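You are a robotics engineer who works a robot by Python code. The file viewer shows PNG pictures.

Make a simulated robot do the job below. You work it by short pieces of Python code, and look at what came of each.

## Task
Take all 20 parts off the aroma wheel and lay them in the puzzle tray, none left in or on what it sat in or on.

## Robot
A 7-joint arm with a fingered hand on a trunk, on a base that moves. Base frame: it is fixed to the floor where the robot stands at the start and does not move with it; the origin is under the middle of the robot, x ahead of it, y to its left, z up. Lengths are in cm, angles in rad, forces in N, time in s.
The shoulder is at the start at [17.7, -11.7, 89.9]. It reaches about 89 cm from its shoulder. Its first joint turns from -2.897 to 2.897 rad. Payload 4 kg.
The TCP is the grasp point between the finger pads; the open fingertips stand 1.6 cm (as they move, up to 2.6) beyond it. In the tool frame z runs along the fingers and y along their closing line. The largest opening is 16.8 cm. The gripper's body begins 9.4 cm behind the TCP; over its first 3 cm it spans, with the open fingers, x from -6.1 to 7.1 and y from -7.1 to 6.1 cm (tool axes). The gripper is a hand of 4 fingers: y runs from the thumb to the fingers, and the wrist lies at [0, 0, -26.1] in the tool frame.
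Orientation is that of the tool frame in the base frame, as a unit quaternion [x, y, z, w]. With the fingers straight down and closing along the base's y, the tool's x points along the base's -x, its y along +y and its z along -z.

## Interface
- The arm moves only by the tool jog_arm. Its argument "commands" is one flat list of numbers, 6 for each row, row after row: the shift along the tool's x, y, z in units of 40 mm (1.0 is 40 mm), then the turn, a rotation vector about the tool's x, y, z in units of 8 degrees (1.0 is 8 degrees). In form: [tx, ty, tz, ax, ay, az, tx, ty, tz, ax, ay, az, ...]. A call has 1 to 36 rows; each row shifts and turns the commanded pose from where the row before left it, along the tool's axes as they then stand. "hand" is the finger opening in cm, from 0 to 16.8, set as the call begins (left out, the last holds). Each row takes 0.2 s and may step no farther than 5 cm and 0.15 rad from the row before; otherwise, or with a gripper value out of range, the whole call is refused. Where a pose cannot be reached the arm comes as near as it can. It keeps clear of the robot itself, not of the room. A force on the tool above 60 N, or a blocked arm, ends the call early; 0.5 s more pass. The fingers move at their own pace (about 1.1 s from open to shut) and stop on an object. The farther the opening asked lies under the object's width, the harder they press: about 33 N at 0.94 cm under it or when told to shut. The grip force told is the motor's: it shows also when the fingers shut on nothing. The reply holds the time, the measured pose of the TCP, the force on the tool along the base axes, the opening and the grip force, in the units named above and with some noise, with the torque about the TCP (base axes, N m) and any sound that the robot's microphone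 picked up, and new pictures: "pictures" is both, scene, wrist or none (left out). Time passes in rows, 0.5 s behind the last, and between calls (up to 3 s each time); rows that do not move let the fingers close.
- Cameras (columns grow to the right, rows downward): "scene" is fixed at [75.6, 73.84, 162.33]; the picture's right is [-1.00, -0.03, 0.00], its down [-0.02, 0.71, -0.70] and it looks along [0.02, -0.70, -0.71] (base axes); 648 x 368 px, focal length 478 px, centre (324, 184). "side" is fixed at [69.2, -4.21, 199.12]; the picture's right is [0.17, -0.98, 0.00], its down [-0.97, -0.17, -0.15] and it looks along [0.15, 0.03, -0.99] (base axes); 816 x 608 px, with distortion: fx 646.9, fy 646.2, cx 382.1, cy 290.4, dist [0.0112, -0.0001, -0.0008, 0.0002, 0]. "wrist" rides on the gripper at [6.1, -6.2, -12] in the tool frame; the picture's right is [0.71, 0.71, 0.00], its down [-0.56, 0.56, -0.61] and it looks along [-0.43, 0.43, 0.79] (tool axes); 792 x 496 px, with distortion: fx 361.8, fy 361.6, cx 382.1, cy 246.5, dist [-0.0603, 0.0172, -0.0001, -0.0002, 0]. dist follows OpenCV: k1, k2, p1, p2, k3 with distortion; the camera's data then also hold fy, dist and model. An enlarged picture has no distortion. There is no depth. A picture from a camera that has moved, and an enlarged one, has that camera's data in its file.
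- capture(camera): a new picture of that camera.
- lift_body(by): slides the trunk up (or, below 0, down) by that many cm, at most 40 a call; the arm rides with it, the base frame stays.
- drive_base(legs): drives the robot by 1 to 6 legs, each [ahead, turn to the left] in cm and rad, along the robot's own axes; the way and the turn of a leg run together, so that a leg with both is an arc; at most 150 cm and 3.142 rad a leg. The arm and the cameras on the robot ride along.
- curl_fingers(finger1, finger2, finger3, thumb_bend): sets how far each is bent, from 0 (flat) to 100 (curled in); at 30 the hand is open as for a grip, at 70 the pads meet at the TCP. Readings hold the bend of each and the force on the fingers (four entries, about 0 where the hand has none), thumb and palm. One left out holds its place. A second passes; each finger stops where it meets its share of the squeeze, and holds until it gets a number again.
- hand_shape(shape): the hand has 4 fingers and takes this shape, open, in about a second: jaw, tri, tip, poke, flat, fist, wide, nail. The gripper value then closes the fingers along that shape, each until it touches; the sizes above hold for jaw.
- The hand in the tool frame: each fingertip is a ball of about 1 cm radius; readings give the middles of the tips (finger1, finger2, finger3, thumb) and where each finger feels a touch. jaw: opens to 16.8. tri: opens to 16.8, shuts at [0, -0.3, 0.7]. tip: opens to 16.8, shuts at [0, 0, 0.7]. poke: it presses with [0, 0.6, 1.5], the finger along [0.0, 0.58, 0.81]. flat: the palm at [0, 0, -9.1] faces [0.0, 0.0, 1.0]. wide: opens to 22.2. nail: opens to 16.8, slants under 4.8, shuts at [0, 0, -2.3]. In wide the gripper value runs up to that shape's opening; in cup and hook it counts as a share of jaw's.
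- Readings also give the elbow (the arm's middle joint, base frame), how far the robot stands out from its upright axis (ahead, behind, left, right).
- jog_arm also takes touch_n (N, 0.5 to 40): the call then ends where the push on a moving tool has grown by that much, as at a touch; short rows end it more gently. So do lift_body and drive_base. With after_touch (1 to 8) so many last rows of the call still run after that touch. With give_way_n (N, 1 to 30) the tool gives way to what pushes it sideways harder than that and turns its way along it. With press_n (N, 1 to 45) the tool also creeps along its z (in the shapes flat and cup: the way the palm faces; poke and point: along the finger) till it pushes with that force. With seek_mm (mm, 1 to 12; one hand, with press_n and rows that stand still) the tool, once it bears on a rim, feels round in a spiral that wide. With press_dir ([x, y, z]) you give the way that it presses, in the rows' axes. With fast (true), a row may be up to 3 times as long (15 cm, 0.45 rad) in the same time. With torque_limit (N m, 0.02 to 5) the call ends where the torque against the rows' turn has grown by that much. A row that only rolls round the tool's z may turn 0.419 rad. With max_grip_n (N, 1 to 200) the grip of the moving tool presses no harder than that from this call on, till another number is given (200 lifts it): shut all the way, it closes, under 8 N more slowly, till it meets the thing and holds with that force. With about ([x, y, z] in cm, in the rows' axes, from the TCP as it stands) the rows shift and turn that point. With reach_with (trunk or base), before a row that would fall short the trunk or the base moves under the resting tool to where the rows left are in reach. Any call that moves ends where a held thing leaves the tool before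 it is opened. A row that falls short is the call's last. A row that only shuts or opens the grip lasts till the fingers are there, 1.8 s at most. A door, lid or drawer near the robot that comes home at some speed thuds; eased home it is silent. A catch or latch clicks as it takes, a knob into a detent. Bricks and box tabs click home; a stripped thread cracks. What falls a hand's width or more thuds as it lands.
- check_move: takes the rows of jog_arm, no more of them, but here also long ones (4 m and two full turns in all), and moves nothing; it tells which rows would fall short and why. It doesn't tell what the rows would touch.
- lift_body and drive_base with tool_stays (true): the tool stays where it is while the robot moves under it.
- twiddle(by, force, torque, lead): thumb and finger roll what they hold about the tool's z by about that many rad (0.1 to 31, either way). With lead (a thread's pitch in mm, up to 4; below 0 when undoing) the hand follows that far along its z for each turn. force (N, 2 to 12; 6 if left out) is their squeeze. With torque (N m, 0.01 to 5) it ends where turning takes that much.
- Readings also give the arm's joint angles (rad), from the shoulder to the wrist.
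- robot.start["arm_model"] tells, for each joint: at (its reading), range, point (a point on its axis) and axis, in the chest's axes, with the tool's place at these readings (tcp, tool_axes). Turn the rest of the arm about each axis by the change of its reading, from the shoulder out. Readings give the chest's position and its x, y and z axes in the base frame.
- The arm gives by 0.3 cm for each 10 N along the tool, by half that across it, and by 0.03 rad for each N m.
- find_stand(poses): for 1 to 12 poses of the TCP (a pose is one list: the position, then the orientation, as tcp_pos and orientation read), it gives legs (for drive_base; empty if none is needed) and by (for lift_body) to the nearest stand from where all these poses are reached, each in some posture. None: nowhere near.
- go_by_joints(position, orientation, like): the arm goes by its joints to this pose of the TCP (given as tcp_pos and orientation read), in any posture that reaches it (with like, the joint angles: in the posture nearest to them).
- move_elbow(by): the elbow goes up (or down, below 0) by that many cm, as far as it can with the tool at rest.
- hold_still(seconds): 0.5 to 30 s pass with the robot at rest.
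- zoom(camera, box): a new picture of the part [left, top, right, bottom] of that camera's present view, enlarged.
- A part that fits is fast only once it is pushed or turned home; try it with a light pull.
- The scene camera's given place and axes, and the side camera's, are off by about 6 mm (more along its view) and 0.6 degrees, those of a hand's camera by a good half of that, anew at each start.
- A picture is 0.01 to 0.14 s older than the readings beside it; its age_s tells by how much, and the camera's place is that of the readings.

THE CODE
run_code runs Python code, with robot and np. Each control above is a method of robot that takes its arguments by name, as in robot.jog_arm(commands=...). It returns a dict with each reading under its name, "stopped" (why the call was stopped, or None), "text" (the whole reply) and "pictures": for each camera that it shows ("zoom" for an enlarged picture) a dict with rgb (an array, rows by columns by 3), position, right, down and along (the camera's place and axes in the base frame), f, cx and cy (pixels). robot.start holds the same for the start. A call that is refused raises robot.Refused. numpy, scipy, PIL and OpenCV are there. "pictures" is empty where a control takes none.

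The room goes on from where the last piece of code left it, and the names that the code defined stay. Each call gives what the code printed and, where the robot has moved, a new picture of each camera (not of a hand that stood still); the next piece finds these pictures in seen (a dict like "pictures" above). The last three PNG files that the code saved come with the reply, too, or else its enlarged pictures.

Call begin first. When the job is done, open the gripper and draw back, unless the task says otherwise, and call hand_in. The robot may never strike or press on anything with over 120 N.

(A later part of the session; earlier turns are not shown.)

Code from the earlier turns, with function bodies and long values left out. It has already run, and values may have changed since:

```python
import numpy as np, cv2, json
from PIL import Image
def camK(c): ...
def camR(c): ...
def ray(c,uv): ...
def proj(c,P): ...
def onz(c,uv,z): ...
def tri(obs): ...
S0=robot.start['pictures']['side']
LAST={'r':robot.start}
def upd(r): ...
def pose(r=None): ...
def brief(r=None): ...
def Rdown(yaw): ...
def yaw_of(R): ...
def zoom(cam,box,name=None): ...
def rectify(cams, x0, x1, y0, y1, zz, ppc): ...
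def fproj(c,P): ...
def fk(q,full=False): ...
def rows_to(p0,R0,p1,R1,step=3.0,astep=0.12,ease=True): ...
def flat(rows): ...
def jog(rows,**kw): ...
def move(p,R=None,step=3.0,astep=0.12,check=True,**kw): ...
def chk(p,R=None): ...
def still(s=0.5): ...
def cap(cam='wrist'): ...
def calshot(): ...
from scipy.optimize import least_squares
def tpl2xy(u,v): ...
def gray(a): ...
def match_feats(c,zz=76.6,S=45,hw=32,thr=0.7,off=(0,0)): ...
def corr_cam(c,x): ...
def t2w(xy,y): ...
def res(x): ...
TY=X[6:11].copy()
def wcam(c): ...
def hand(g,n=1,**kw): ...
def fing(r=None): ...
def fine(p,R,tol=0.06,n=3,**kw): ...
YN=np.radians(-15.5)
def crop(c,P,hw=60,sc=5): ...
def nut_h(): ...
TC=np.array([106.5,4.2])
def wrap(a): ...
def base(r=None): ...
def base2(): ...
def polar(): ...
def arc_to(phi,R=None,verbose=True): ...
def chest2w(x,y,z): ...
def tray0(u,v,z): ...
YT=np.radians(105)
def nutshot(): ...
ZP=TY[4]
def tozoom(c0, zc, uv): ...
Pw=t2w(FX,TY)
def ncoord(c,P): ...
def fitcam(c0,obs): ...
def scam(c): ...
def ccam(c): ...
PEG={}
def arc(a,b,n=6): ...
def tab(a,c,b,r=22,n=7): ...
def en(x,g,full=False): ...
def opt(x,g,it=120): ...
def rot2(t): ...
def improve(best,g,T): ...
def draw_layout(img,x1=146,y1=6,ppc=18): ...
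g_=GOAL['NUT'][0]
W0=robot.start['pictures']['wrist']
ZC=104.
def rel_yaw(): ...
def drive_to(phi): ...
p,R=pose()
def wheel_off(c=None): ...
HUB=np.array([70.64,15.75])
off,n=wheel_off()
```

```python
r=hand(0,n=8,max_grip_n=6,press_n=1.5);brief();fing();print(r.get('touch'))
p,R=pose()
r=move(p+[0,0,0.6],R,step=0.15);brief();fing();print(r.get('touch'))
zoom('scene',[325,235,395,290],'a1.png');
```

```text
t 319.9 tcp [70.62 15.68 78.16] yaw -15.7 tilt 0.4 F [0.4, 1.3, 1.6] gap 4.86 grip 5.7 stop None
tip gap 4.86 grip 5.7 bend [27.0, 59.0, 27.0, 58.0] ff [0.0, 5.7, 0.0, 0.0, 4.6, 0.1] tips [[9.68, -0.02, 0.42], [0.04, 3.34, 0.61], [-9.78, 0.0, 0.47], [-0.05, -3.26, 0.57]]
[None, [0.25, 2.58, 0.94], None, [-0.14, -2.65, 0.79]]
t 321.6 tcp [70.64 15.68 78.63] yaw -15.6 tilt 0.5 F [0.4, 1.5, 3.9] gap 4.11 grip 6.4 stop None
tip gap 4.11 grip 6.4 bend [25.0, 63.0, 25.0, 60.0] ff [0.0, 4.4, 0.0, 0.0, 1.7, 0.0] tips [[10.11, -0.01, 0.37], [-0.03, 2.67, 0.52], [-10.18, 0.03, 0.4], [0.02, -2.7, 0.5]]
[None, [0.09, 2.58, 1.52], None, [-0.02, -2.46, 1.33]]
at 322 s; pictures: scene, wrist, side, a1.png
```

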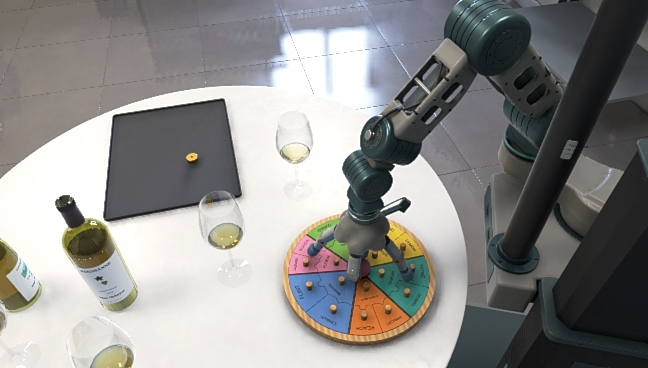

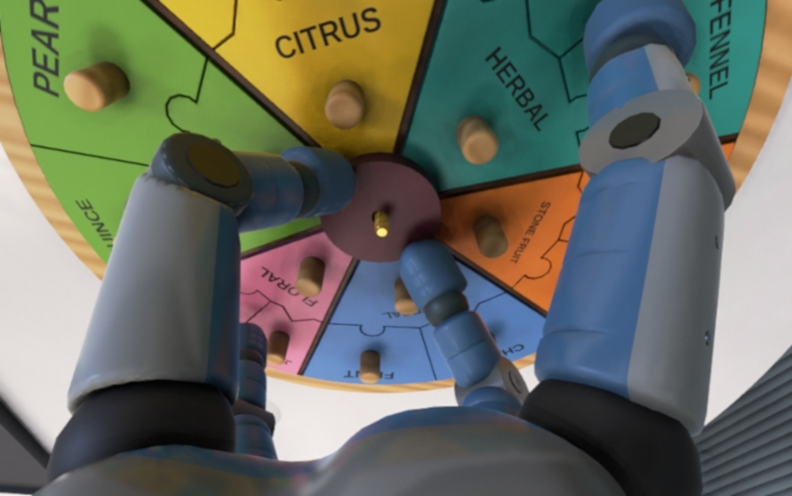

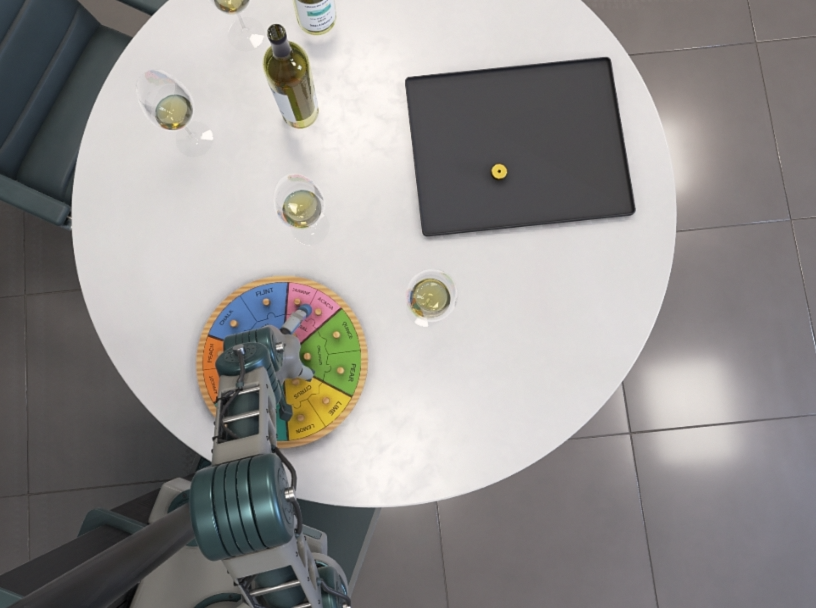

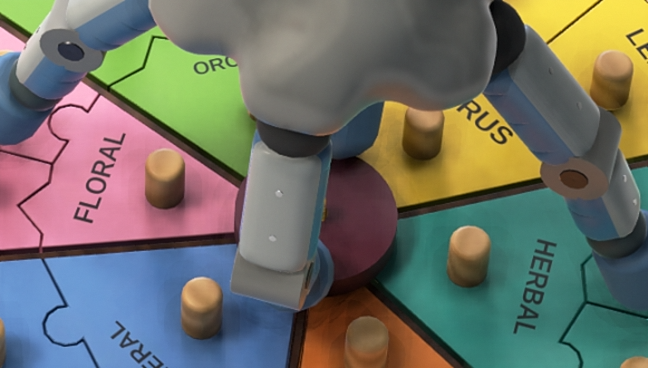

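```python
hand(6.0,n=4);p,R=pose();move(np.r_[HUB+off,86],Rdown(np.radians(75)),step=1.5,astep=0.14) if False else move(np.r_[HUB+off,86],R,step=1.5)
move(np.r_[HUB+off,88],Rdown(np.radians(75)),astep=0.14)
upd(robot.hand_shape(shape='nail'));fing()
tl=[]
for g in (7,6,5.5,4.8,4):
    hand(g,n=4);fing();tl.append(zoom('scene',[315,195,405,265])['rgb'][:,80:570])
upd(robot.hand_shape(shape='tip'));hand(5.5,n=5);fing();tl.append(zoom('scene',[315,195,405,265])['rgb'][:,80:570])
Image.fromarray(np.vstack([np.hstack(tl[:3]),np.hstack(tl[3:])])).save('a0.png')
```

```text
nail gap 16.64 grip 0.0 bend [5.0, 31.0, 5.0, 30.0] ff [0.1, 0.0, 0.0, 0.0, 0.0, 0.0] tips [[12.37, -0.03, -1.31], [0.01, 9.17, 0.63], [-12.34, -0.05, -1.21], [-0.05, -9.34, 0.68]]
nail gap 7.02 grip 0.2 bend [5.0, 54.0, 5.0, 51.0] ff [0.1, 0.1, 0.0, 0.0, 0.1, 0.0] tips [[12.37, -0.03, -1.31], [-0.02, 4.38, 0.43], [-12.34, -0.05, -1.21], [-0.09, -4.57, 0.44]]
nail gap 6.03 grip 0.1 bend [5.0, 58.0, 6.0, 45.0] ff [0.0, 0.0, 0.0, 0.1, 0.1, 0.0] tips [[12.37, -0.03, -1.31], [0.03, 3.99, -0.82], [-12.4, -0.01, -1.29], [-0.01, -3.9, -0.84]]
nail gap 5.53 grip 0.1 bend [6.0, 60.0, 6.0, 45.0] ff [0.0, 0.0, 0.0, 0.0, 0.0, 0.0] tips [[12.3, 0.11, -1.24], [-0.02, 3.49, -1.57], [-12.36, -0.02, -1.2], [-0.08, -3.69, -1.45]]
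nail gap 4.83 grip 0.1 bend [6.0, 64.0, 5.0, 45.0] ff [0.0, 0.0, 0.0, 0.0, 0.0, 0.0] tips [[12.3, 0.11, -1.24], [0.03, 3.34, -2.32], [-12.4, 0.01, -1.18], [-0.03, -3.38, -2.16]]
nail gap 3.94 grip 0.1 bend [5.0, 67.0, 5.0, 45.0] ff [0.1, 0.0, 0.0, 0.0, 0.1, 0.0] tips [[12.36, 0.05, -1.41], [0.05, 2.93, -2.26], [-12.49, -0.01, -1.37], [-0.06, -2.96, -2.27]]
tip gap 5.39 grip 0.0 bend [3.0, 57.0, 4.0, 57.0] ff [0.1, 0.1, 0.1, 0.0, 0.1, 0.0] tips [[12.54, 0.02, -1.28], [0.03, 3.73, 0.71], [-12.49, -0.01, -1.37], [0.04, -3.75, 0.7]]
at 344 s; pictures: scene, wrist, side, a0.png
```

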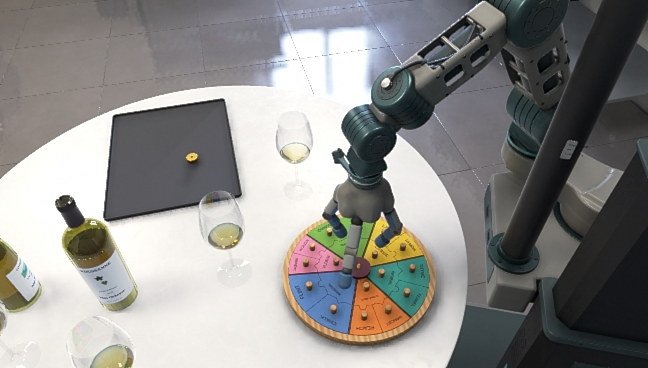

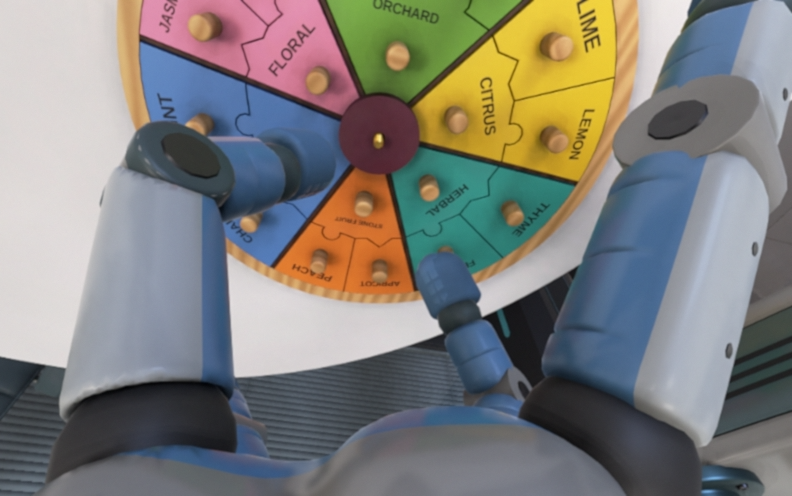

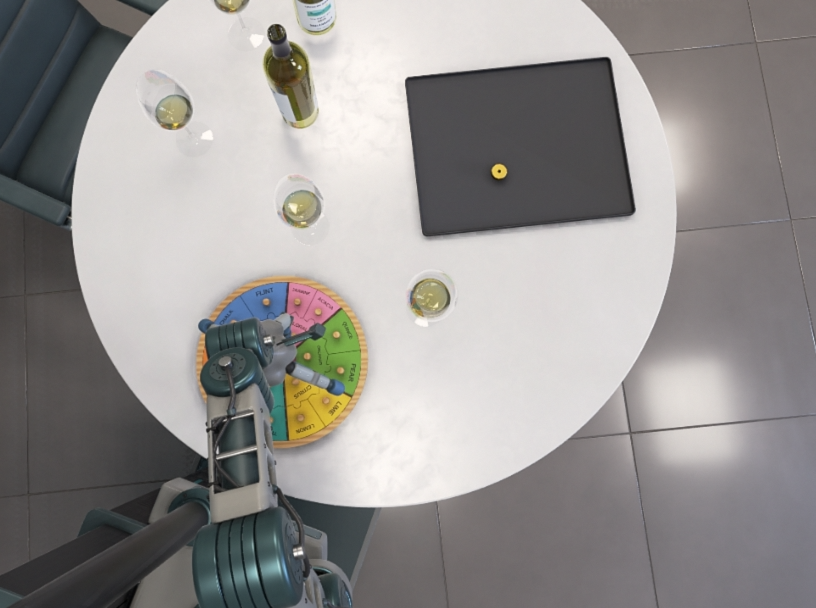

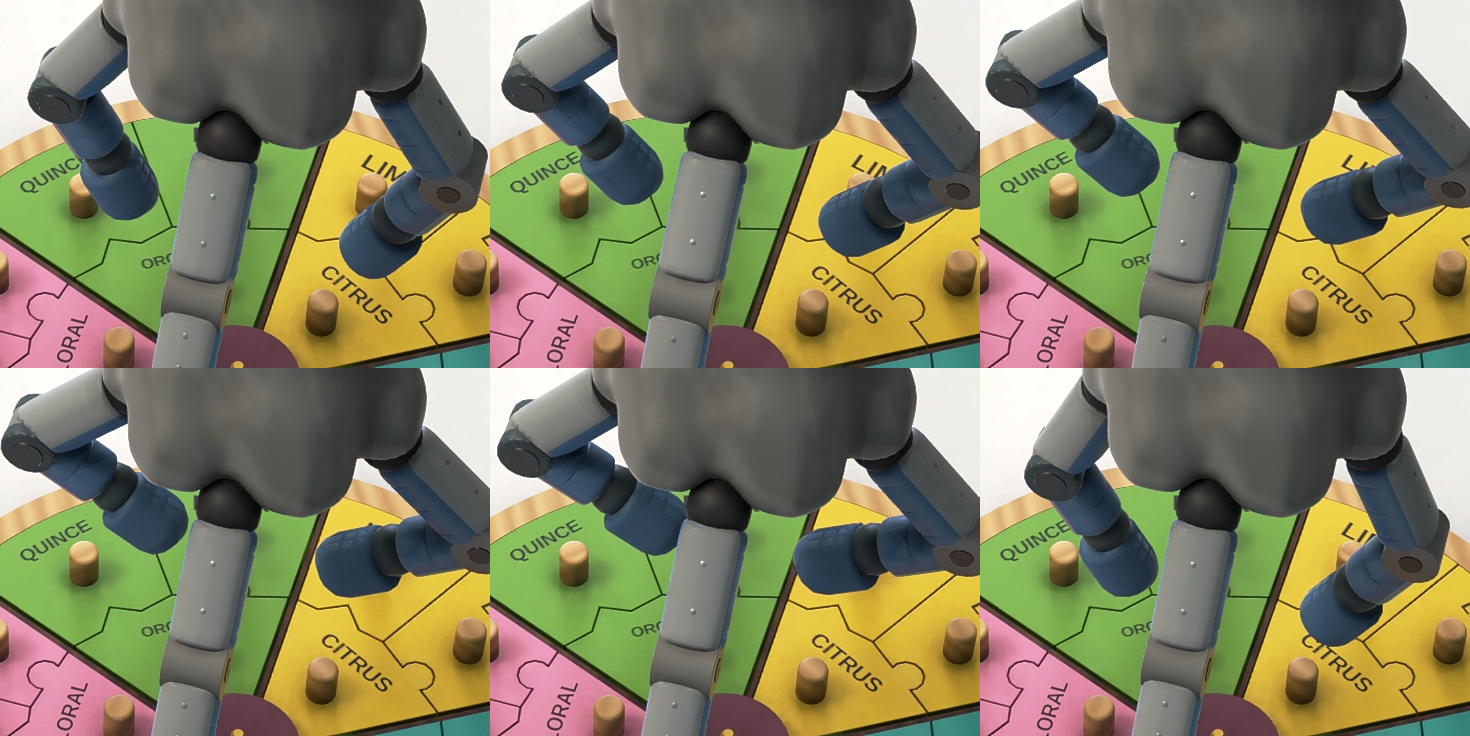

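```python
move(np.r_[HUB+off,84],Rdown(YN),astep=0.14,hand=5.8);still();brief();fing()
off,n=wheel_off();print(off,n)
fine(np.r_[HUB+off,79.5],Rdown(YN),step=1.5);brief();print(wheel_off())
r=move(np.r_[HUB+off,77.5],Rdown(YN),step=0.15,touch_n=3);brief();fing()
r=upd(robot.jog_arm(commands=[0.]*6*6,press_n=5));brief();fing();print(r.get('touch'))
r=hand(0,n=8,max_grip_n=7,press_n=5);brief();fing();print(r.get('touch'))
```

```text
t 347.7 tcp [70.68 15.86 83.91] yaw -15.5 tilt 0.2 F [0.9, 0.3, -1.0] gap 5.66 grip 0.1 stop None
tip gap 5.66 grip 0.1 bend [3.0, 56.0, 4.0, 56.0] ff [0.1, 0.0, 0.0, 0.0, 0.0, 0.0] tips [[12.54, 0.02, -1.28], [-0.06, 3.84, 0.63], [-12.49, -0.01, -1.37], [0.02, -3.84, 0.71]]
[0.083 0.082] 18
t 350.1 tcp [70.51 15.89 79.54] yaw -15.5 tilt 0.2 F [0.4, -0.1, 0.0] gap 5.66 grip 0.1 stop None
(array([0.023, 0.055]), np.int64(19))
STOPPED stopped in row 15: the force on the tool changed by as much as was asked; the commanded pose now lies on the row's line, as far along as the tool got
t 353.5 tcp [70.84 15.81 78.1 ] yaw -15.6 tilt 0.5 F [-0.5, 0.5, 1.6] gap 5.82 grip 0.0 stop stopped in row 15: the force on the tool changed by as much as was asked; the commanded pose now lies on the row's line, as far along as the tool got
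tip gap 5.82 grip 0.0 bend [3.0, 56.0, 4.0, 56.0] ff [0.1, 1.4, 0.0, 0.1, 0.1, 0.1] tips [[12.54, 0.02, -1.28], [-0.06, 3.84, 0.63], [-12.49, -0.01, -1.37], [0.02, -3.84, 0.71]]
t 355.0 tcp [70.86 15.84 78.08] yaw -15.6 tilt 0.5 F [-0.7, -1.7, 6.3] gap 5.78 grip 0.1 stop None
tip gap 5.78 grip 0.1 bend [3.0, 56.0, 4.0, 56.0] ff [0.0, 4.3, 0.0, 0.0, 2.2, 0.0] tips [[12.54, 0.02, -1.28], [-0.05, 3.83, 0.59], [-12.49, -0.01, -1.37], [-0.03, -3.73, 0.8]]
[None, [0.11, 4.01, 1.79], None, [0.13, -4.12, 1.79]]
t 357.5 tcp [70.91 15.88 78.01] yaw -15.6 tilt 0.5 F [0.7, -0.3, 5.9] gap 4.86 grip 7.1 stop None
tip gap 4.86 grip 7.1 bend [26.0, 59.0, 26.0, 59.0] ff [0.1, 9.3, 0.0, 0.1, 7.4, 0.0] tips [[9.81, -0.04, 0.54], [-0.04, 3.38, 0.57], [-9.78, 0.02, 0.55], [-0.06, -3.28, 0.57]]
[None, [0.17, 2.85, 1.11], None, [0.01, -2.6, 0.9]]
at 358 s; pictures: scene, wrist, side
```

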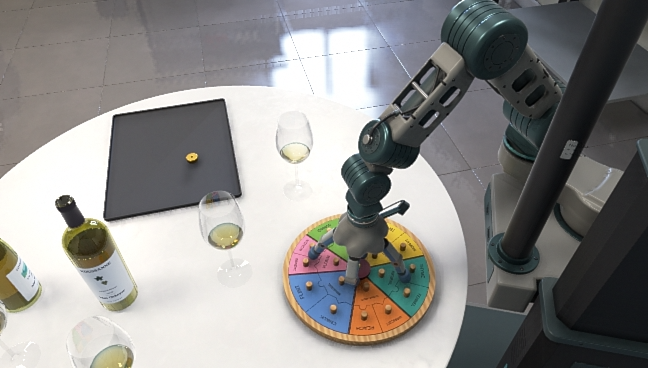

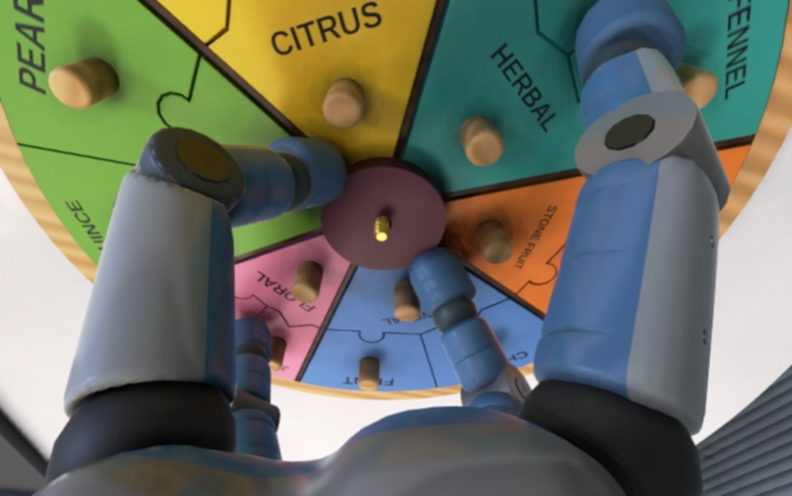

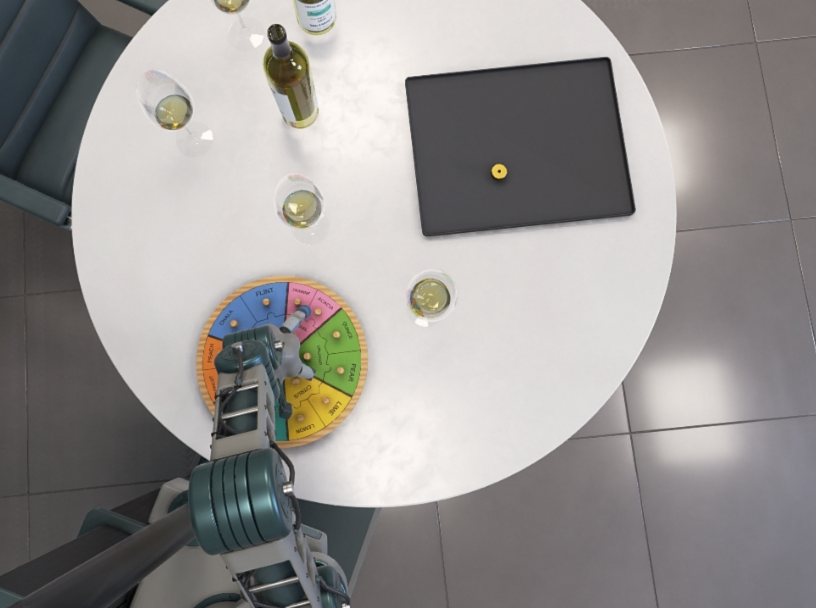

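```python
r=upd(robot.jog_arm(commands=[0,0,-0.125,0,0,0]));brief();fing();print(r.get('touch'))
zoom('scene',[325,235,395,290],'a1.png');
```

```text
t 358.1 tcp [70.79 15.76 78.34] yaw -15.6 tilt 0.5 F [0.5, -0.4, 0.5] gap 4.83 grip 7.1 stop None
tip gap 4.83 grip 7.1 bend [27.0, 59.0, 26.0, 59.0] ff [0.0, 5.3, 0.1, 0.0, 5.3, 0.0] tips [[9.81, -0.04, 0.54], [-0.04, 3.38, 0.57], [-9.78, 0.02, 0.55], [-0.06, -3.28, 0.57]]
[None, [0.11, 2.55, 0.84], None, [-0.08, -2.53, 0.86]]
at 358 s; pictures: scene, wrist, side, a1.png
```

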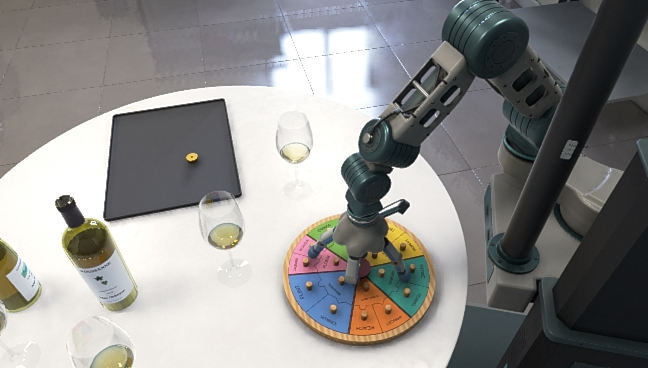

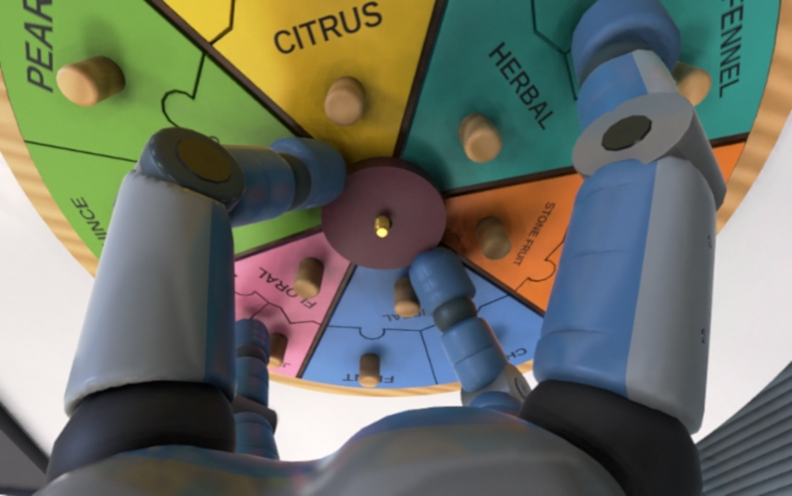

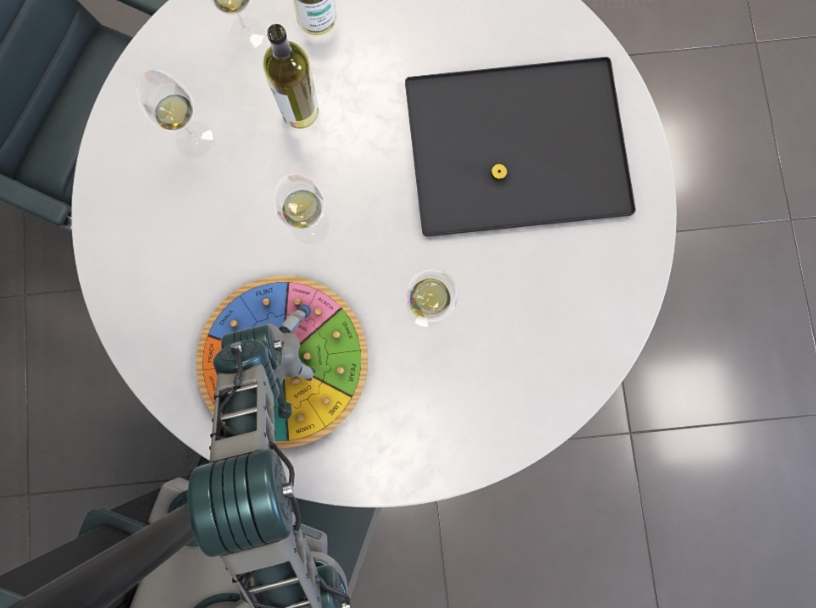

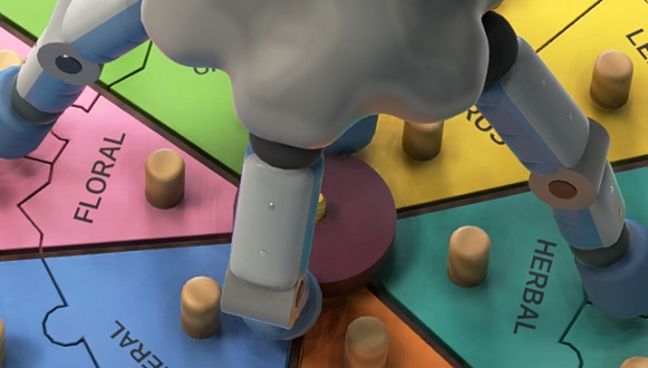

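```python
r=upd(robot.jog_arm(commands=[0,0,-0.1,0,0,0]*5));brief();fing();print(r.get('touch'))
for i in range(3):
    r=still(2);fing();print(r.get('touch'))
zoom('scene',[325,235,395,290],'a1.png');
```

```text
t 359.5 tcp [70.81 15.79 80.34] yaw -15.6 tilt 0.6 F [0.6, 0.0, 0.1] gap 4.83 grip 6.8 stop None
tip gap 4.83 grip 6.8 bend [27.0, 59.0, 27.0, 59.0] ff [0.0, 5.3, 0.0, 0.0, 5.2, 0.0] tips [[9.81, -0.04, 0.54], [-0.04, 3.38, 0.57], [-9.69, 0.0, 0.46], [-0.06, -3.28, 0.57]]
[None, [0.16, 2.58, 0.8], None, [-0.12, -2.52, 0.81]]
tip gap 4.83 grip 6.7 bend [27.0, 59.0, 27.0, 59.0] ff [0.0, 5.2, 0.0, 0.0, 5.1, 0.1] tips [[9.81, -0.04, 0.54], [-0.04, 3.38, 0.57], [-9.69, 0.0, 0.46], [-0.06, -3.28, 0.57]]
[None, [0.07, 2.65, 0.89], None, [-0.22, -2.52, 0.85]]
tip gap 4.83 grip 7.3 bend [27.0, 59.0, 27.0, 59.0] ff [0.0, 5.2, 0.0, 0.0, 5.1, 0.0] tips [[9.81, -0.04, 0.54], [-0.04, 3.38, 0.57], [-9.69, 0.0, 0.46], [-0.06, -3.28, 0.57]]
[None, [0.07, 2.58, 0.81], None, [-0.06, -2.53, 0.93]]
tip gap 4.83 grip 7.0 bend [27.0, 59.0, 27.0, 59.0] ff [0.0, 5.3, 0.1, 0.0, 5.3, 0.0] tips [[9.81, -0.04, 0.54], [-0.04, 3.38, 0.57], [-9.69, 0.0, 0.46], [-0.06, -3.28, 0.57]]
[None, [0.1, 2.66, 0.74], None, [-0.12, -2.53, 0.92]]
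at 366 s; pictures: scene, wrist, side, a1.png
```

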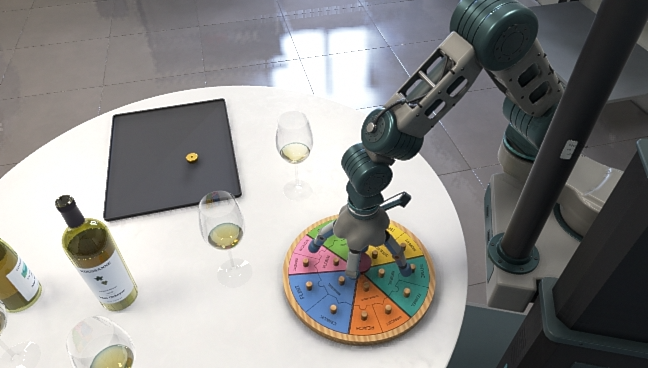

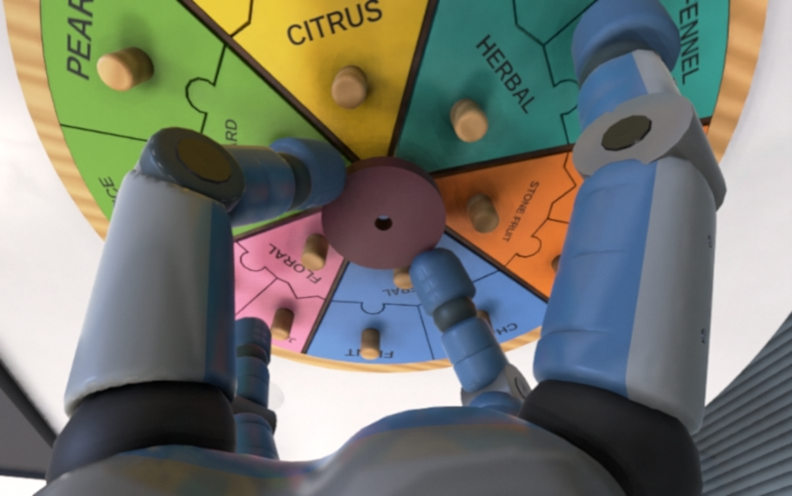

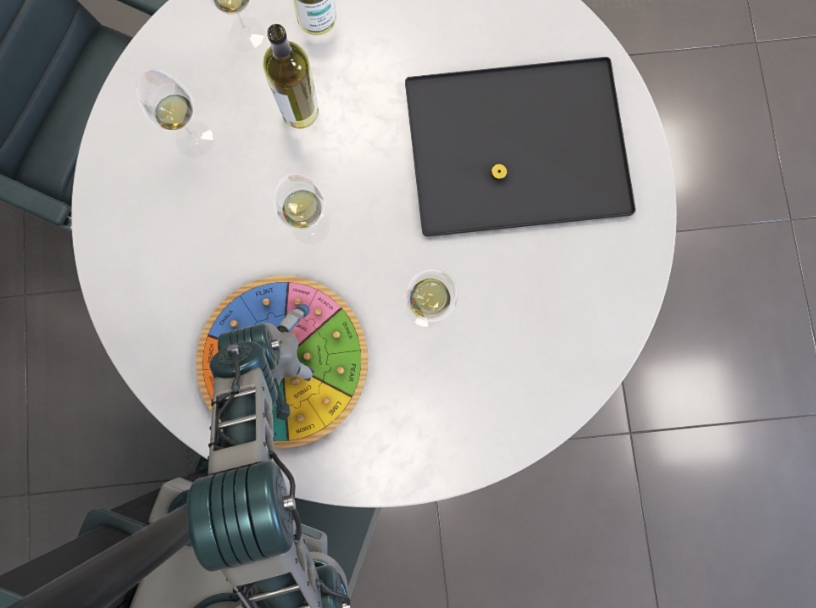

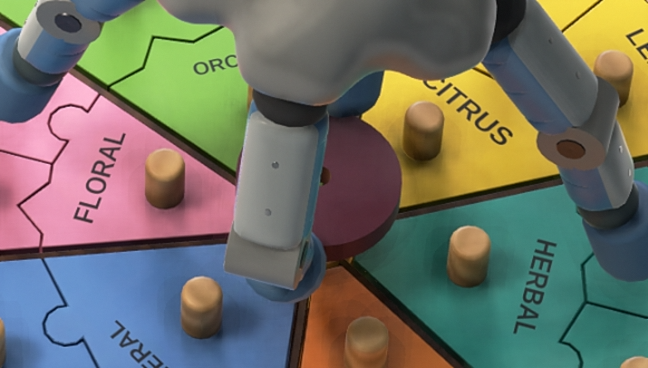

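```python
p,R=pose();move(p+[0,0,3.5],R,step=0.8)
h=base()[1]
move(chest2w(2,37,84),Rdown(h),step=1.2,astep=0.08);brief();fing();print(LAST['r'].get('touch'),LAST['r']['joint angles'],LAST['r']['elbow'],LAST['r']['chest position'])
print('radius',np.linalg.norm(pose()[0][:2]-TC))
r=arc_to(195);brief();fing()
```

```text
STOPPED stopped in row 20: the held thing left the tool; the commanded pose is now the measured one
t 371.6 tcp [63.37 11.18 83.89] yaw -92.3 tilt 0.2 F [-0.7, 0.3, 0.6] gap 3.19 grip 0.1 stop stopped in row 20: the held thing left the tool; the commanded pose is now the measured one
tip gap 3.19 grip 0.1 bend [6.0, 63.0, 6.0, 63.0] ff [0.0, 0.0, 0.1, 0.1, 0.1, 0.1] tips [[12.27, -0.07, -1.14], [-0.01, 2.46, 0.58], [-12.35, 0.02, -1.23], [-0.02, -2.46, 0.73]]
None [-0.885, -1.236, 0.284, 2.288, 0.002, 0.574, 0.412] [46.59, 4.28, 132.25] [26.57, 18.98, 108.03]
radius 43.69115814441178
legs [[36.231, 0.437]] -> [194.8  81.5  -0. ] t 374.6 None
t 374.6 tcp [64.96 -8.09 84.01] yaw -67.2 tilt 0.2 F [-0.5, 0.0, 0.4] gap 0.0 grip 7.1 stop None
tip gap 0.0 grip 7.1 bend [26.0, 70.0, 27.0, 70.0] ff [0.1, 0.0, 0.1, 0.1, 0.0, 0.1] tips [[9.87, -0.01, 0.4], [0.0, 0.74, 0.72], [-9.71, 0.04, 0.56], [0.02, -0.56, 0.76]]
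at 375 s; pictures: scene, wrist, side
```

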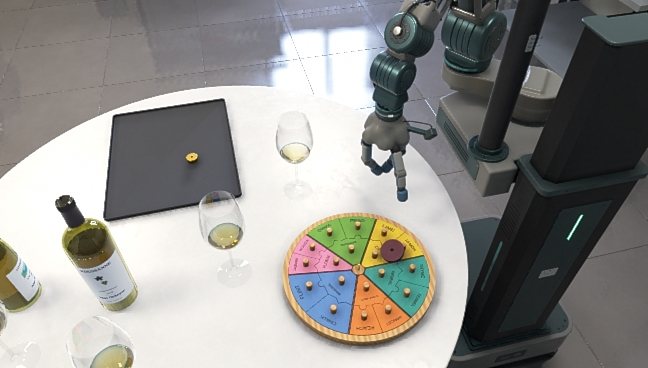

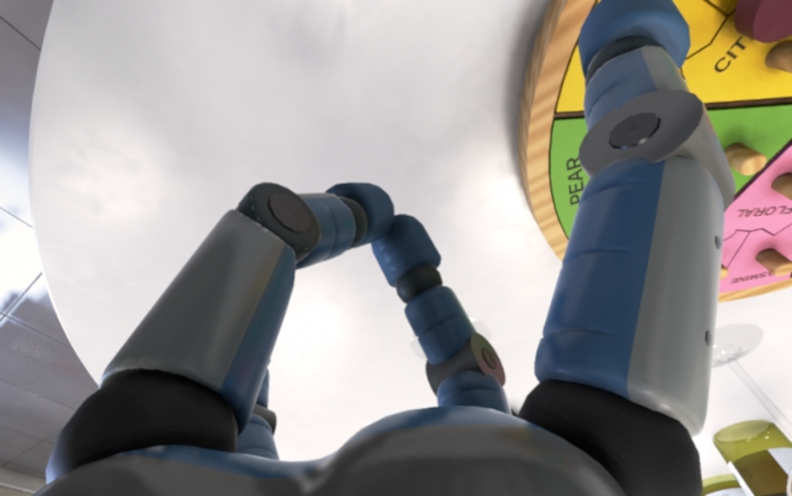

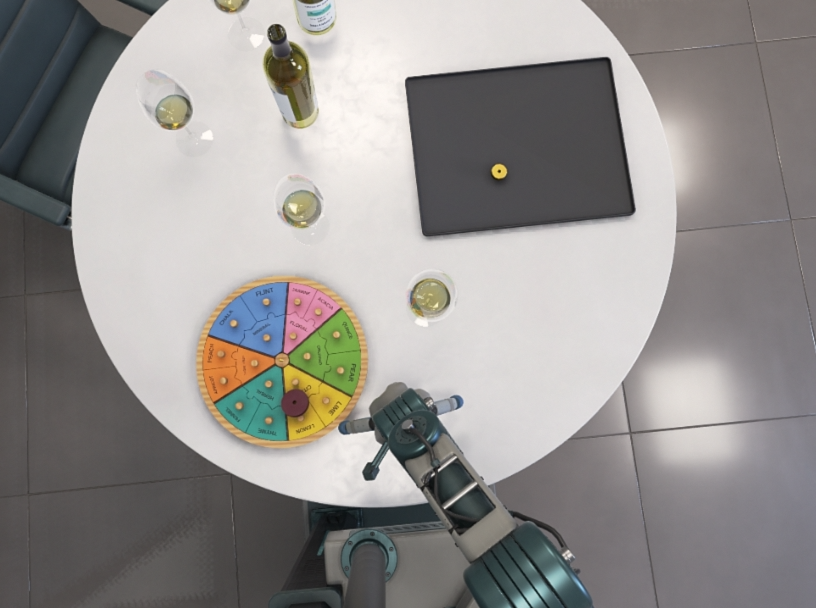

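```python
A1=zoom('side',[250,345,350,450],'a0.png');A2=zoom('scene',[345,220,435,285],'a1.png')
```

```text
at 375 s; pictures: a0.png, a1.png
```

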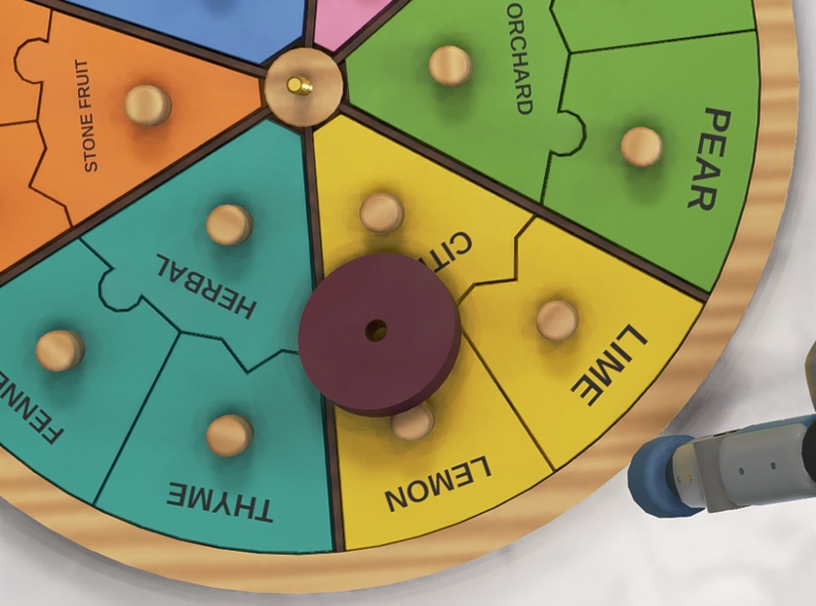

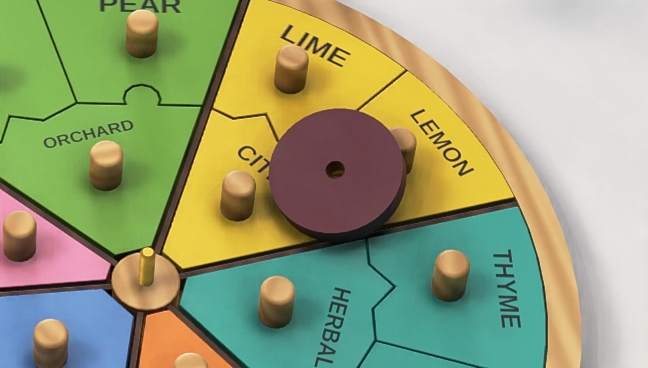

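```python
a1,a2=scam(A1),ccam(A2)
Cc,e=tri([(a1,(376,330)),(a2,(335,168.5))]);print(Cc,e)
def circ(C,n,r,m=60):
    n=n/np.linalg.norm(n);a=np.cross(n,[0,0,1.]);a/=np.linalg.norm(a);b=np.cross(n,a);t=np.linspace(0,2*np.pi,m,endpoint=False)
    return C+r*(np.outer(np.cos(t),a)+np.outer(np.sin(t),b))
def capmask(c):
    hsv=cv2.cvtColor(c['rgb'],cv2.COLOR_RGB2HSV).astype(int);rgb=c['rgb'].astype(int)
    m=((rgb[...,0]<135)&(rgb[...,1]<rgb[...,0]*0.8)&(rgb[...,2]>=rgb[...,1]-1)).astype(np.uint8)
    m=cv2.morphologyEx(m,cv2.MORPH_OPEN,np.ones((15,15),np.uint8))
    cs,_=cv2.findContours(m,cv2.RETR_EXTERNAL,cv2.CHAIN_APPROX_NONE);return max(cs,key=cv2.contourArea)[:,0].astype(float)
K1,K2=capmask(a1),capmask(a2)
DIRS=np.c_[np.cos(np.arange(36)*np.pi/18),np.sin(np.arange(36)*np.pi/18)]
def f(x):
    n=np.array([x[3],x[4],1.]);n/=np.linalg.norm(n);P=np.vstack([circ(x[:3],n,x[5]),circ(x[:3]-n*x[6],n,x[5])])
    out=[]
    for c,K,h in ((a1,K1,(376,330)),(a2,K2,(335,168.5))):
        out.append((fproj(c,P)@DIRS.T).max(0)-(K@DIRS.T).max(0));out.append(3*(fproj(c,x[:3])[0]-h))
    return np.concatenate(out+[[(x[6]-0.8)*20]])
s=least_squares(f,np.r_[Cc,0.3,0.1,2.55,0.8],loss='soft_l1');cx=s.x;print(cx,np.abs(f(cx)).mean())
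cn=np.array([cx[3],cx[4],1.]);cn/=np.linalg.norm(cn);cmid=cx[:3]-cn*cx[6]/2
print('tilt',np.degrees(np.arccos(cn[2])),'az',np.degrees(np.arctan2(cn[1],cn[0])),'mid',cmid,'lowest',circ(cx[:3]-cn*cx[6],cn,cx[5])[:,2].min())
for az in range(50,175,10):
    d=np.array([np.cos(np.radians(az)),np.sin(np.radians(az)),0]);d[2]=-(d@cn)/cn[2];d/=np.linalg.norm(d)
    out=[]
    for sg in (1,-1):
        # finger footprint from 3.7 to 5.0 along d
        seg=np.array([cmid+sg*d*t for t in np.linspace(3.7,4.9,5)])
        ds={k:np.linalg.norm(seg[:,:2]-PEG[k][:2],axis=1).min() for k in PEG};k=min(ds,key=ds.get);out.append((k,round(ds[k],2),round((cmid+sg*d*2.55)[2]-ZP,2)))
    side=np.cross(d,[0,0,1.]);side/=np.linalg.norm(side)
    for sg in (1,-1):
        seg=np.array([cmid+sg*side*t for t in np.linspace(9.3,12.4,7)])
        ds={k:np.linalg.norm(seg[:,:2]-PEG[k][:2],axis=1).min() for k in PEG};k=min(ds,key=ds.get);out.append((k,round(ds[k],2)))
    print(az,[tuple(x if isinstance(x,str) else float(x) for x in o) for o in out])
```

```text
[63.393 11.659 78.222] [0.020192090668379334, 0.020192090668373023]
[63.382 11.649 78.23   0.276  0.126  2.538  0.523] 1.0244483390262835
tilt 16.86536320959401 az 24.56607990735197 mid [63.313 11.617 77.98 ] lowest 76.99290893839807
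50 [('HERBAL', 1.94, 0.83), ('LEMON', 1.19, 2.18), ('PEAR', 0.85), ('THYME', 3.61)]
60 [('HERBAL', 1.38, 0.89), ('LEMON', 1.71, 2.12), ('PEAR', 2.61), ('THYME', 4.05)]
70 [('HERBAL', 1.33, 0.97), ('LEMON', 2.24, 2.04), ('QUINCE', 2.32), ('THYME', 4.79)]
80 [('HERBAL', 1.85, 1.07), ('LIME', 2.38, 1.94), ('ORCHARD', 1.08), ('THYME', 5.69)]
90 [('HERBAL', 2.61, 1.19), ('LIME', 1.57, 1.82), ('ORCHARD', 0.83), ('THYME', 6.67)]
100 [('THYME', 3.27, 1.31), ('LIME', 0.96, 1.7), ('FLORAL', 0.6), ('LEMON', 6.64)]
110 [('THYME', 2.41, 1.44), ('LIME', 1.04, 1.57), ('FLORAL', 1.57), ('LEMON', 6.43)]
120 [('THYME', 1.59, 1.58), ('LIME', 1.73, 1.43), ('MINERAL', 1.37), ('LEMON', 6.34)]
130 [('THYME', 0.97, 1.71), ('LIME', 2.56, 1.3), ('MINERAL', 1.45), ('LEMON', 6.38)]
140 [('THYME', 1.03, 1.83), ('CITRUS', 3.06, 1.18), ('STONE', 1.3), ('LEMON', 6.55)]
150 [('THYME', 1.69, 1.95), ('CITRUS', 2.45, 1.06), ('STONE', 0.62), ('LIME', 6.51)]
160 [('THYME', 2.51, 2.04), ('CITRUS', 1.83, 0.97), ('STONE', 2.42), ('LIME', 5.54)]
170 [('LEMON', 2.41, 2.12), ('CITRUS', 1.2, 0.89), ('APRICOT', 1.83), ('LIME', 4.65)]
at 375 s; pictures: none, as the robot has not moved
```

```python
def capmask(c):
    rgb=cv2.GaussianBlur(c['rgb'],(0,0),1).astype(int)
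    m=((rgb[...,0]<135)&(rgb[...,1]<72)&(rgb[...,1]<rgb[...,0]+3)&(rgb[...,2]>=rgb[...,1]*0.6)).astype(np.uint8)
    m=cv2.morphologyEx(m,cv2.MORPH_CLOSE,np.ones((3,3),np.uint8))
    m=cv2.morphologyEx(m,cv2.MORPH_OPEN,cv2.getStructuringElement(cv2.MORPH_ELLIPSE,(35,35)))
    cs,_=cv2.findContours(m,cv2.RETR_EXTERNAL,cv2.CHAIN_APPROX_NONE);return max(cs,key=cv2.contourArea)[:,0].astype(float)
K1,K2=capmask(a1),capmask(a2)
s=least_squares(f,np.r_[Cc,0.3,0.1,2.55,0.8],loss='soft_l1');cx=s.x;print(cx,np.abs(f(cx)).mean())
cn=np.array([cx[3],cx[4],1.]);cn/=np.linalg.norm(cn);cmid=cx[:3]-cn*cx[6]/2
print('tilt',np.degrees(np.arccos(cn[2])),'az',np.degrees(np.arctan2(cn[1],cn[0])),'mid',cmid,'lowest',circ(cx[:3]-cn*cx[6],cn,cx[5])[:,2].min())
tl=[]
for c,h in ((a1,(376,330)),(a2,(335,168))):
    u0,v0=h[0]-110,h[1]-110
    t=cv2.resize(c['rgb'][v0:v0+220,u0:u0+220],None,fx=3,fy=3,interpolation=cv2.INTER_CUBIC);t=(255*(t/255.)**0.6).astype(np.uint8)
    for C in (cx[:3],cx[:3]-cn*cx[6]):
        for q in (fproj(c,circ(C,cn,cx[5]))-[u0,v0]+.5)*3: cv2.circle(t,(int(q[0]),int(q[1])),1,(0,255,255),-1)
    tl.append(t)
Image.fromarray(np.hstack(tl)).save('a0.png')
```

```text
[63.379 11.655 78.189  0.272  0.139  2.566  0.853] 0.8804398545926196
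tilt 16.98575048967193 az 27.13474289047833 mid [63.269 11.598 77.782] lowest 76.62437914009011
at 375 s; pictures: a0.png
```

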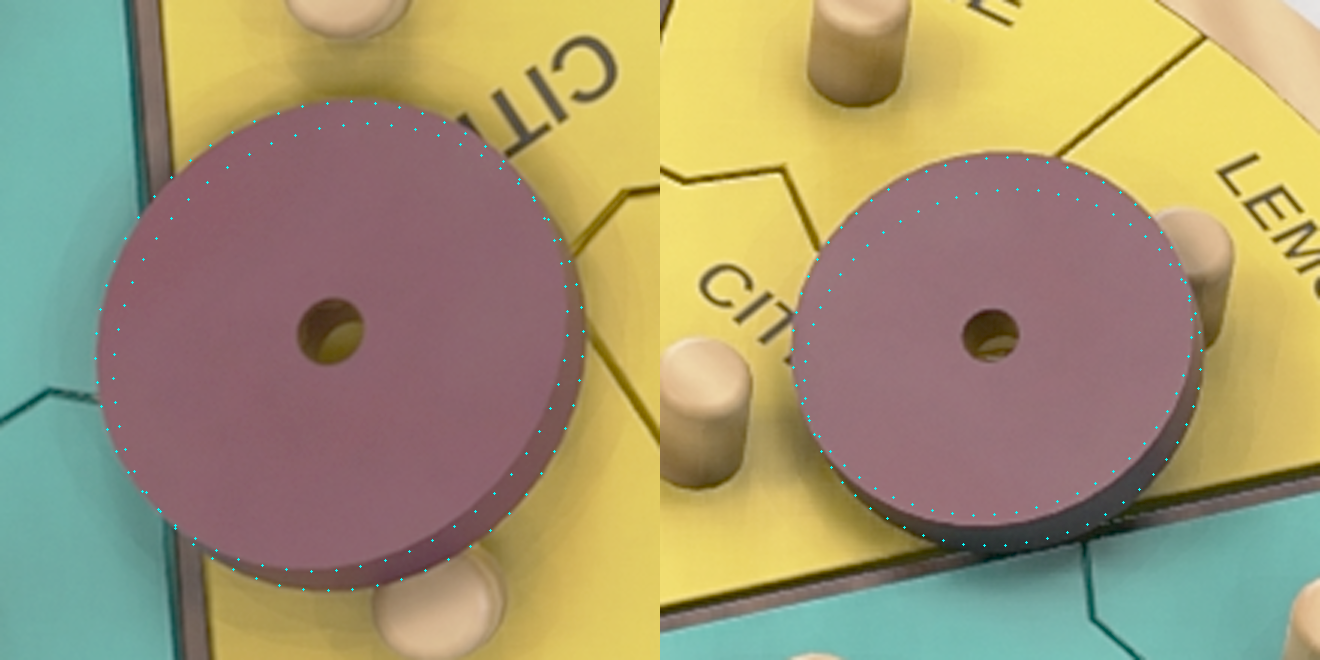

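```python
class Halt(Exception): pass
def jog(rows,ok=False,**kw):
    for i in range(0,len(rows),36):
        r=upd(robot.jog_arm(commands=flat(rows[i:i+36]),**kw))
        if r.get('sound') or 'sound' in r['text']: print('SOUND',r['text'])
        if r['stopped']:
            if 'touch_n' in kw and 'force on the tool changed' in r['stopped']: break
            print(r['text']);raise Halt(r['stopped'])
    return r
p,R=pose();move(p+[0,0,6],R,hand=5.8)
arc_to(178)
YC=np.radians(29)
move([cmid[0],cmid[1],88],Rdown(YC),astep=0.14);brief();fing()
for b in (55,58,62):
    r=upd(robot.curl_fingers(finger1=3,finger3=3,finger2=b,thumb_bend=b));fing()
r=upd(robot.curl_fingers(finger2=70,thumb_bend=70));fing()
r=still(1);fing()
r=upd(robot.curl_fingers(finger2=56,thumb_bend=56));fing()
```

```text
legs [[0.0, -0.04], [-23.872, -0.254]] -> [177.8  81.2   0.7] t 377.9 None
t 381.6 tcp [63.41 11.37 88.19] yaw 29.2 tilt 0.3 F [-0.1, 0.9, -0.7] gap 5.81 grip 0.0 stop None
tip gap 5.81 grip 0.0 bend [4.0, 56.0, 4.0, 56.0] ff [0.0, 0.0, 0.1, 0.1, 0.0, 0.0] tips [[12.43, 0.03, -1.37], [-0.02, 3.8, 0.6], [-12.4, 0.06, -1.29], [-0.03, -3.91, 0.72]]
fingers gap 12.04 grip 0.1 bend [0.0, 55.0, 0.0, 55.0] ff [0.0, 0.1, 0.1, 0.0, 0.0, 0.1] tips [[12.72, 0.02, -1.64], [0.04, 4.09, 0.75], [-12.73, 0.03, -1.49], [0.05, -4.12, 0.74]]
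fingers gap 12.2 grip 0.0 bend [0.0, 57.0, 0.0, 57.0] ff [0.0, 0.1, 0.0, 0.0, 0.0, 0.0] tips [[12.98, 0.03, -1.75], [0.04, 3.66, 0.61], [-12.89, 0.03, -1.83], [0.03, -3.66, 0.67]]
fingers gap 12.09 grip 0.1 bend [0.0, 60.0, 7.0, 62.0] ff [0.1, 0.0, 0.0, 0.0, 0.0, 0.1] tips [[13.14, -0.08, -1.95], [0.02, 2.95, 0.61], [-12.16, -0.04, -1.19], [0.02, -2.67, 0.65]]
fingers gap 11.99 grip 0.0 bend [0.0, 64.0, 7.0, 68.0] ff [0.1, 0.1, 0.0, 0.0, 0.1, 0.1] tips [[13.14, -0.08, -1.95], [0.04, 2.19, 0.85], [-12.16, -0.04, -1.19], [-0.03, -1.71, 0.74]]
fingers gap 11.86 grip 0.0 bend [0.0, 66.0, 7.0, 70.0] ff [0.0, 0.0, 0.0, 0.1, 0.1, 0.0] tips [[13.14, -0.08, -1.95], [-0.06, 1.6, 0.87], [-12.16, -0.04, -1.19], [0.0, -1.06, 0.71]]
fingers gap 11.98 grip 0.0 bend [0.0, 64.0, 7.0, 65.0] ff [0.0, 0.0, 0.1, 0.0, 0.1, 0.1] tips [[13.14, -0.08, -1.95], [0.0, 2.2, 0.79], [-12.16, -0.04, -1.19], [0.08, -1.87, 0.7]]
at 388 s; pictures: scene, wrist, side
```

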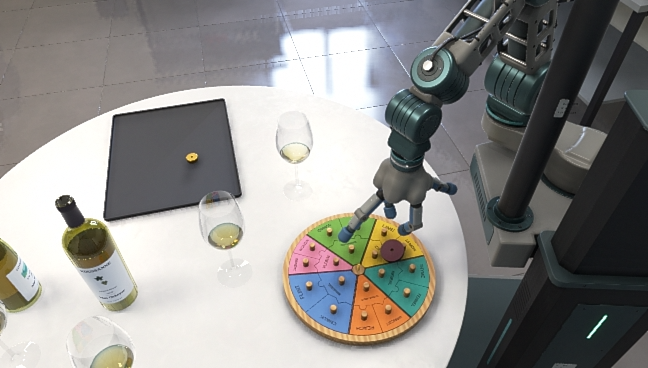

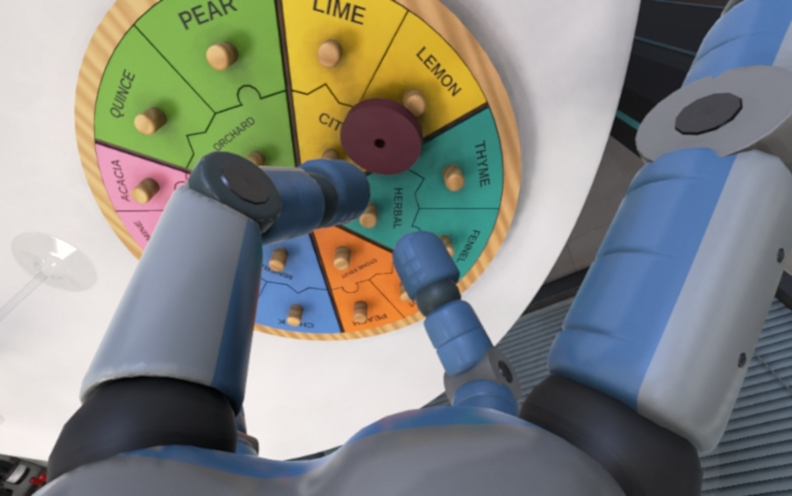

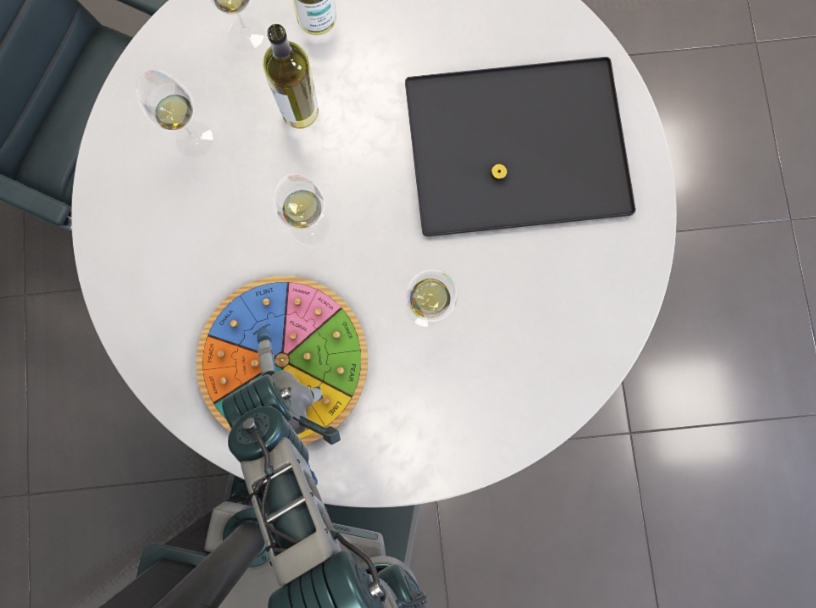

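```python
upd(robot.jog_arm(commands=[0.]*6,max_grip_n=12))
for i in range(2): r=upd(robot.curl_fingers(finger1=3,finger3=3,finger2=56,thumb_bend=56));fing()
move([cmid[0],cmid[1],81.5],Rdown(YC),step=1.5);fine(np.array([cmid[0],cmid[1],81.0]),Rdown(YC),n=2);still();brief();fing()
zw=wcam(zoom('wrist',[292,120,472,270]))
t=zw['rgb'].copy()
for C in (cx[:3],cx[:3]-cn*cx[6]):
    for q in fproj(zw,circ(C,cn,cx[5])): cv2.circle(t,(int(q[0]),int(q[1])),1,(0,255,255),-1)
for q in fproj(zw,circ(cx[:3],cn,0.35,16)): cv2.circle(t,(int(q[0]),int(q[1])),1,(0,255,255),-1)
Image.fromarray(t).save('a0.png')
```

```text
fingers gap 12.41 grip 0.0 bend [0.0, 56.0, 8.0, 56.0] ff [0.0, 0.0, 0.1, 0.0, 0.0, 0.0] tips [[13.14, -0.08, -1.95], [0.01, 3.85, 0.67], [-12.01, 0.03, -1.13], [0.0, -3.88, 0.69]]
fingers gap 12.41 grip 0.1 bend [0.0, 56.0, 5.0, 56.0] ff [0.0, 0.0, 0.0, 0.0, 0.0, 0.0] tips [[13.14, -0.08, -1.95], [0.01, 3.85, 0.67], [-12.42, 0.0, -1.32], [0.0, -3.88, 0.69]]
t 394.6 tcp [63.34 11.5  81.03] yaw 29.0 tilt 0.2 F [1.3, -0.4, 0.3] gap 12.4 grip 0.1 stop None
fingers gap 12.4 grip 0.1 bend [0.0, 56.0, 5.0, 56.0] ff [0.0, 0.1, 0.1, 0.0, 0.0, 0.0] tips [[13.14, -0.08, -1.95], [0.01, 3.85, 0.67], [-12.42, 0.0, -1.32], [0.0, -3.88, 0.69]]
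at 395 s; pictures: scene, wrist, side, a0.png
```

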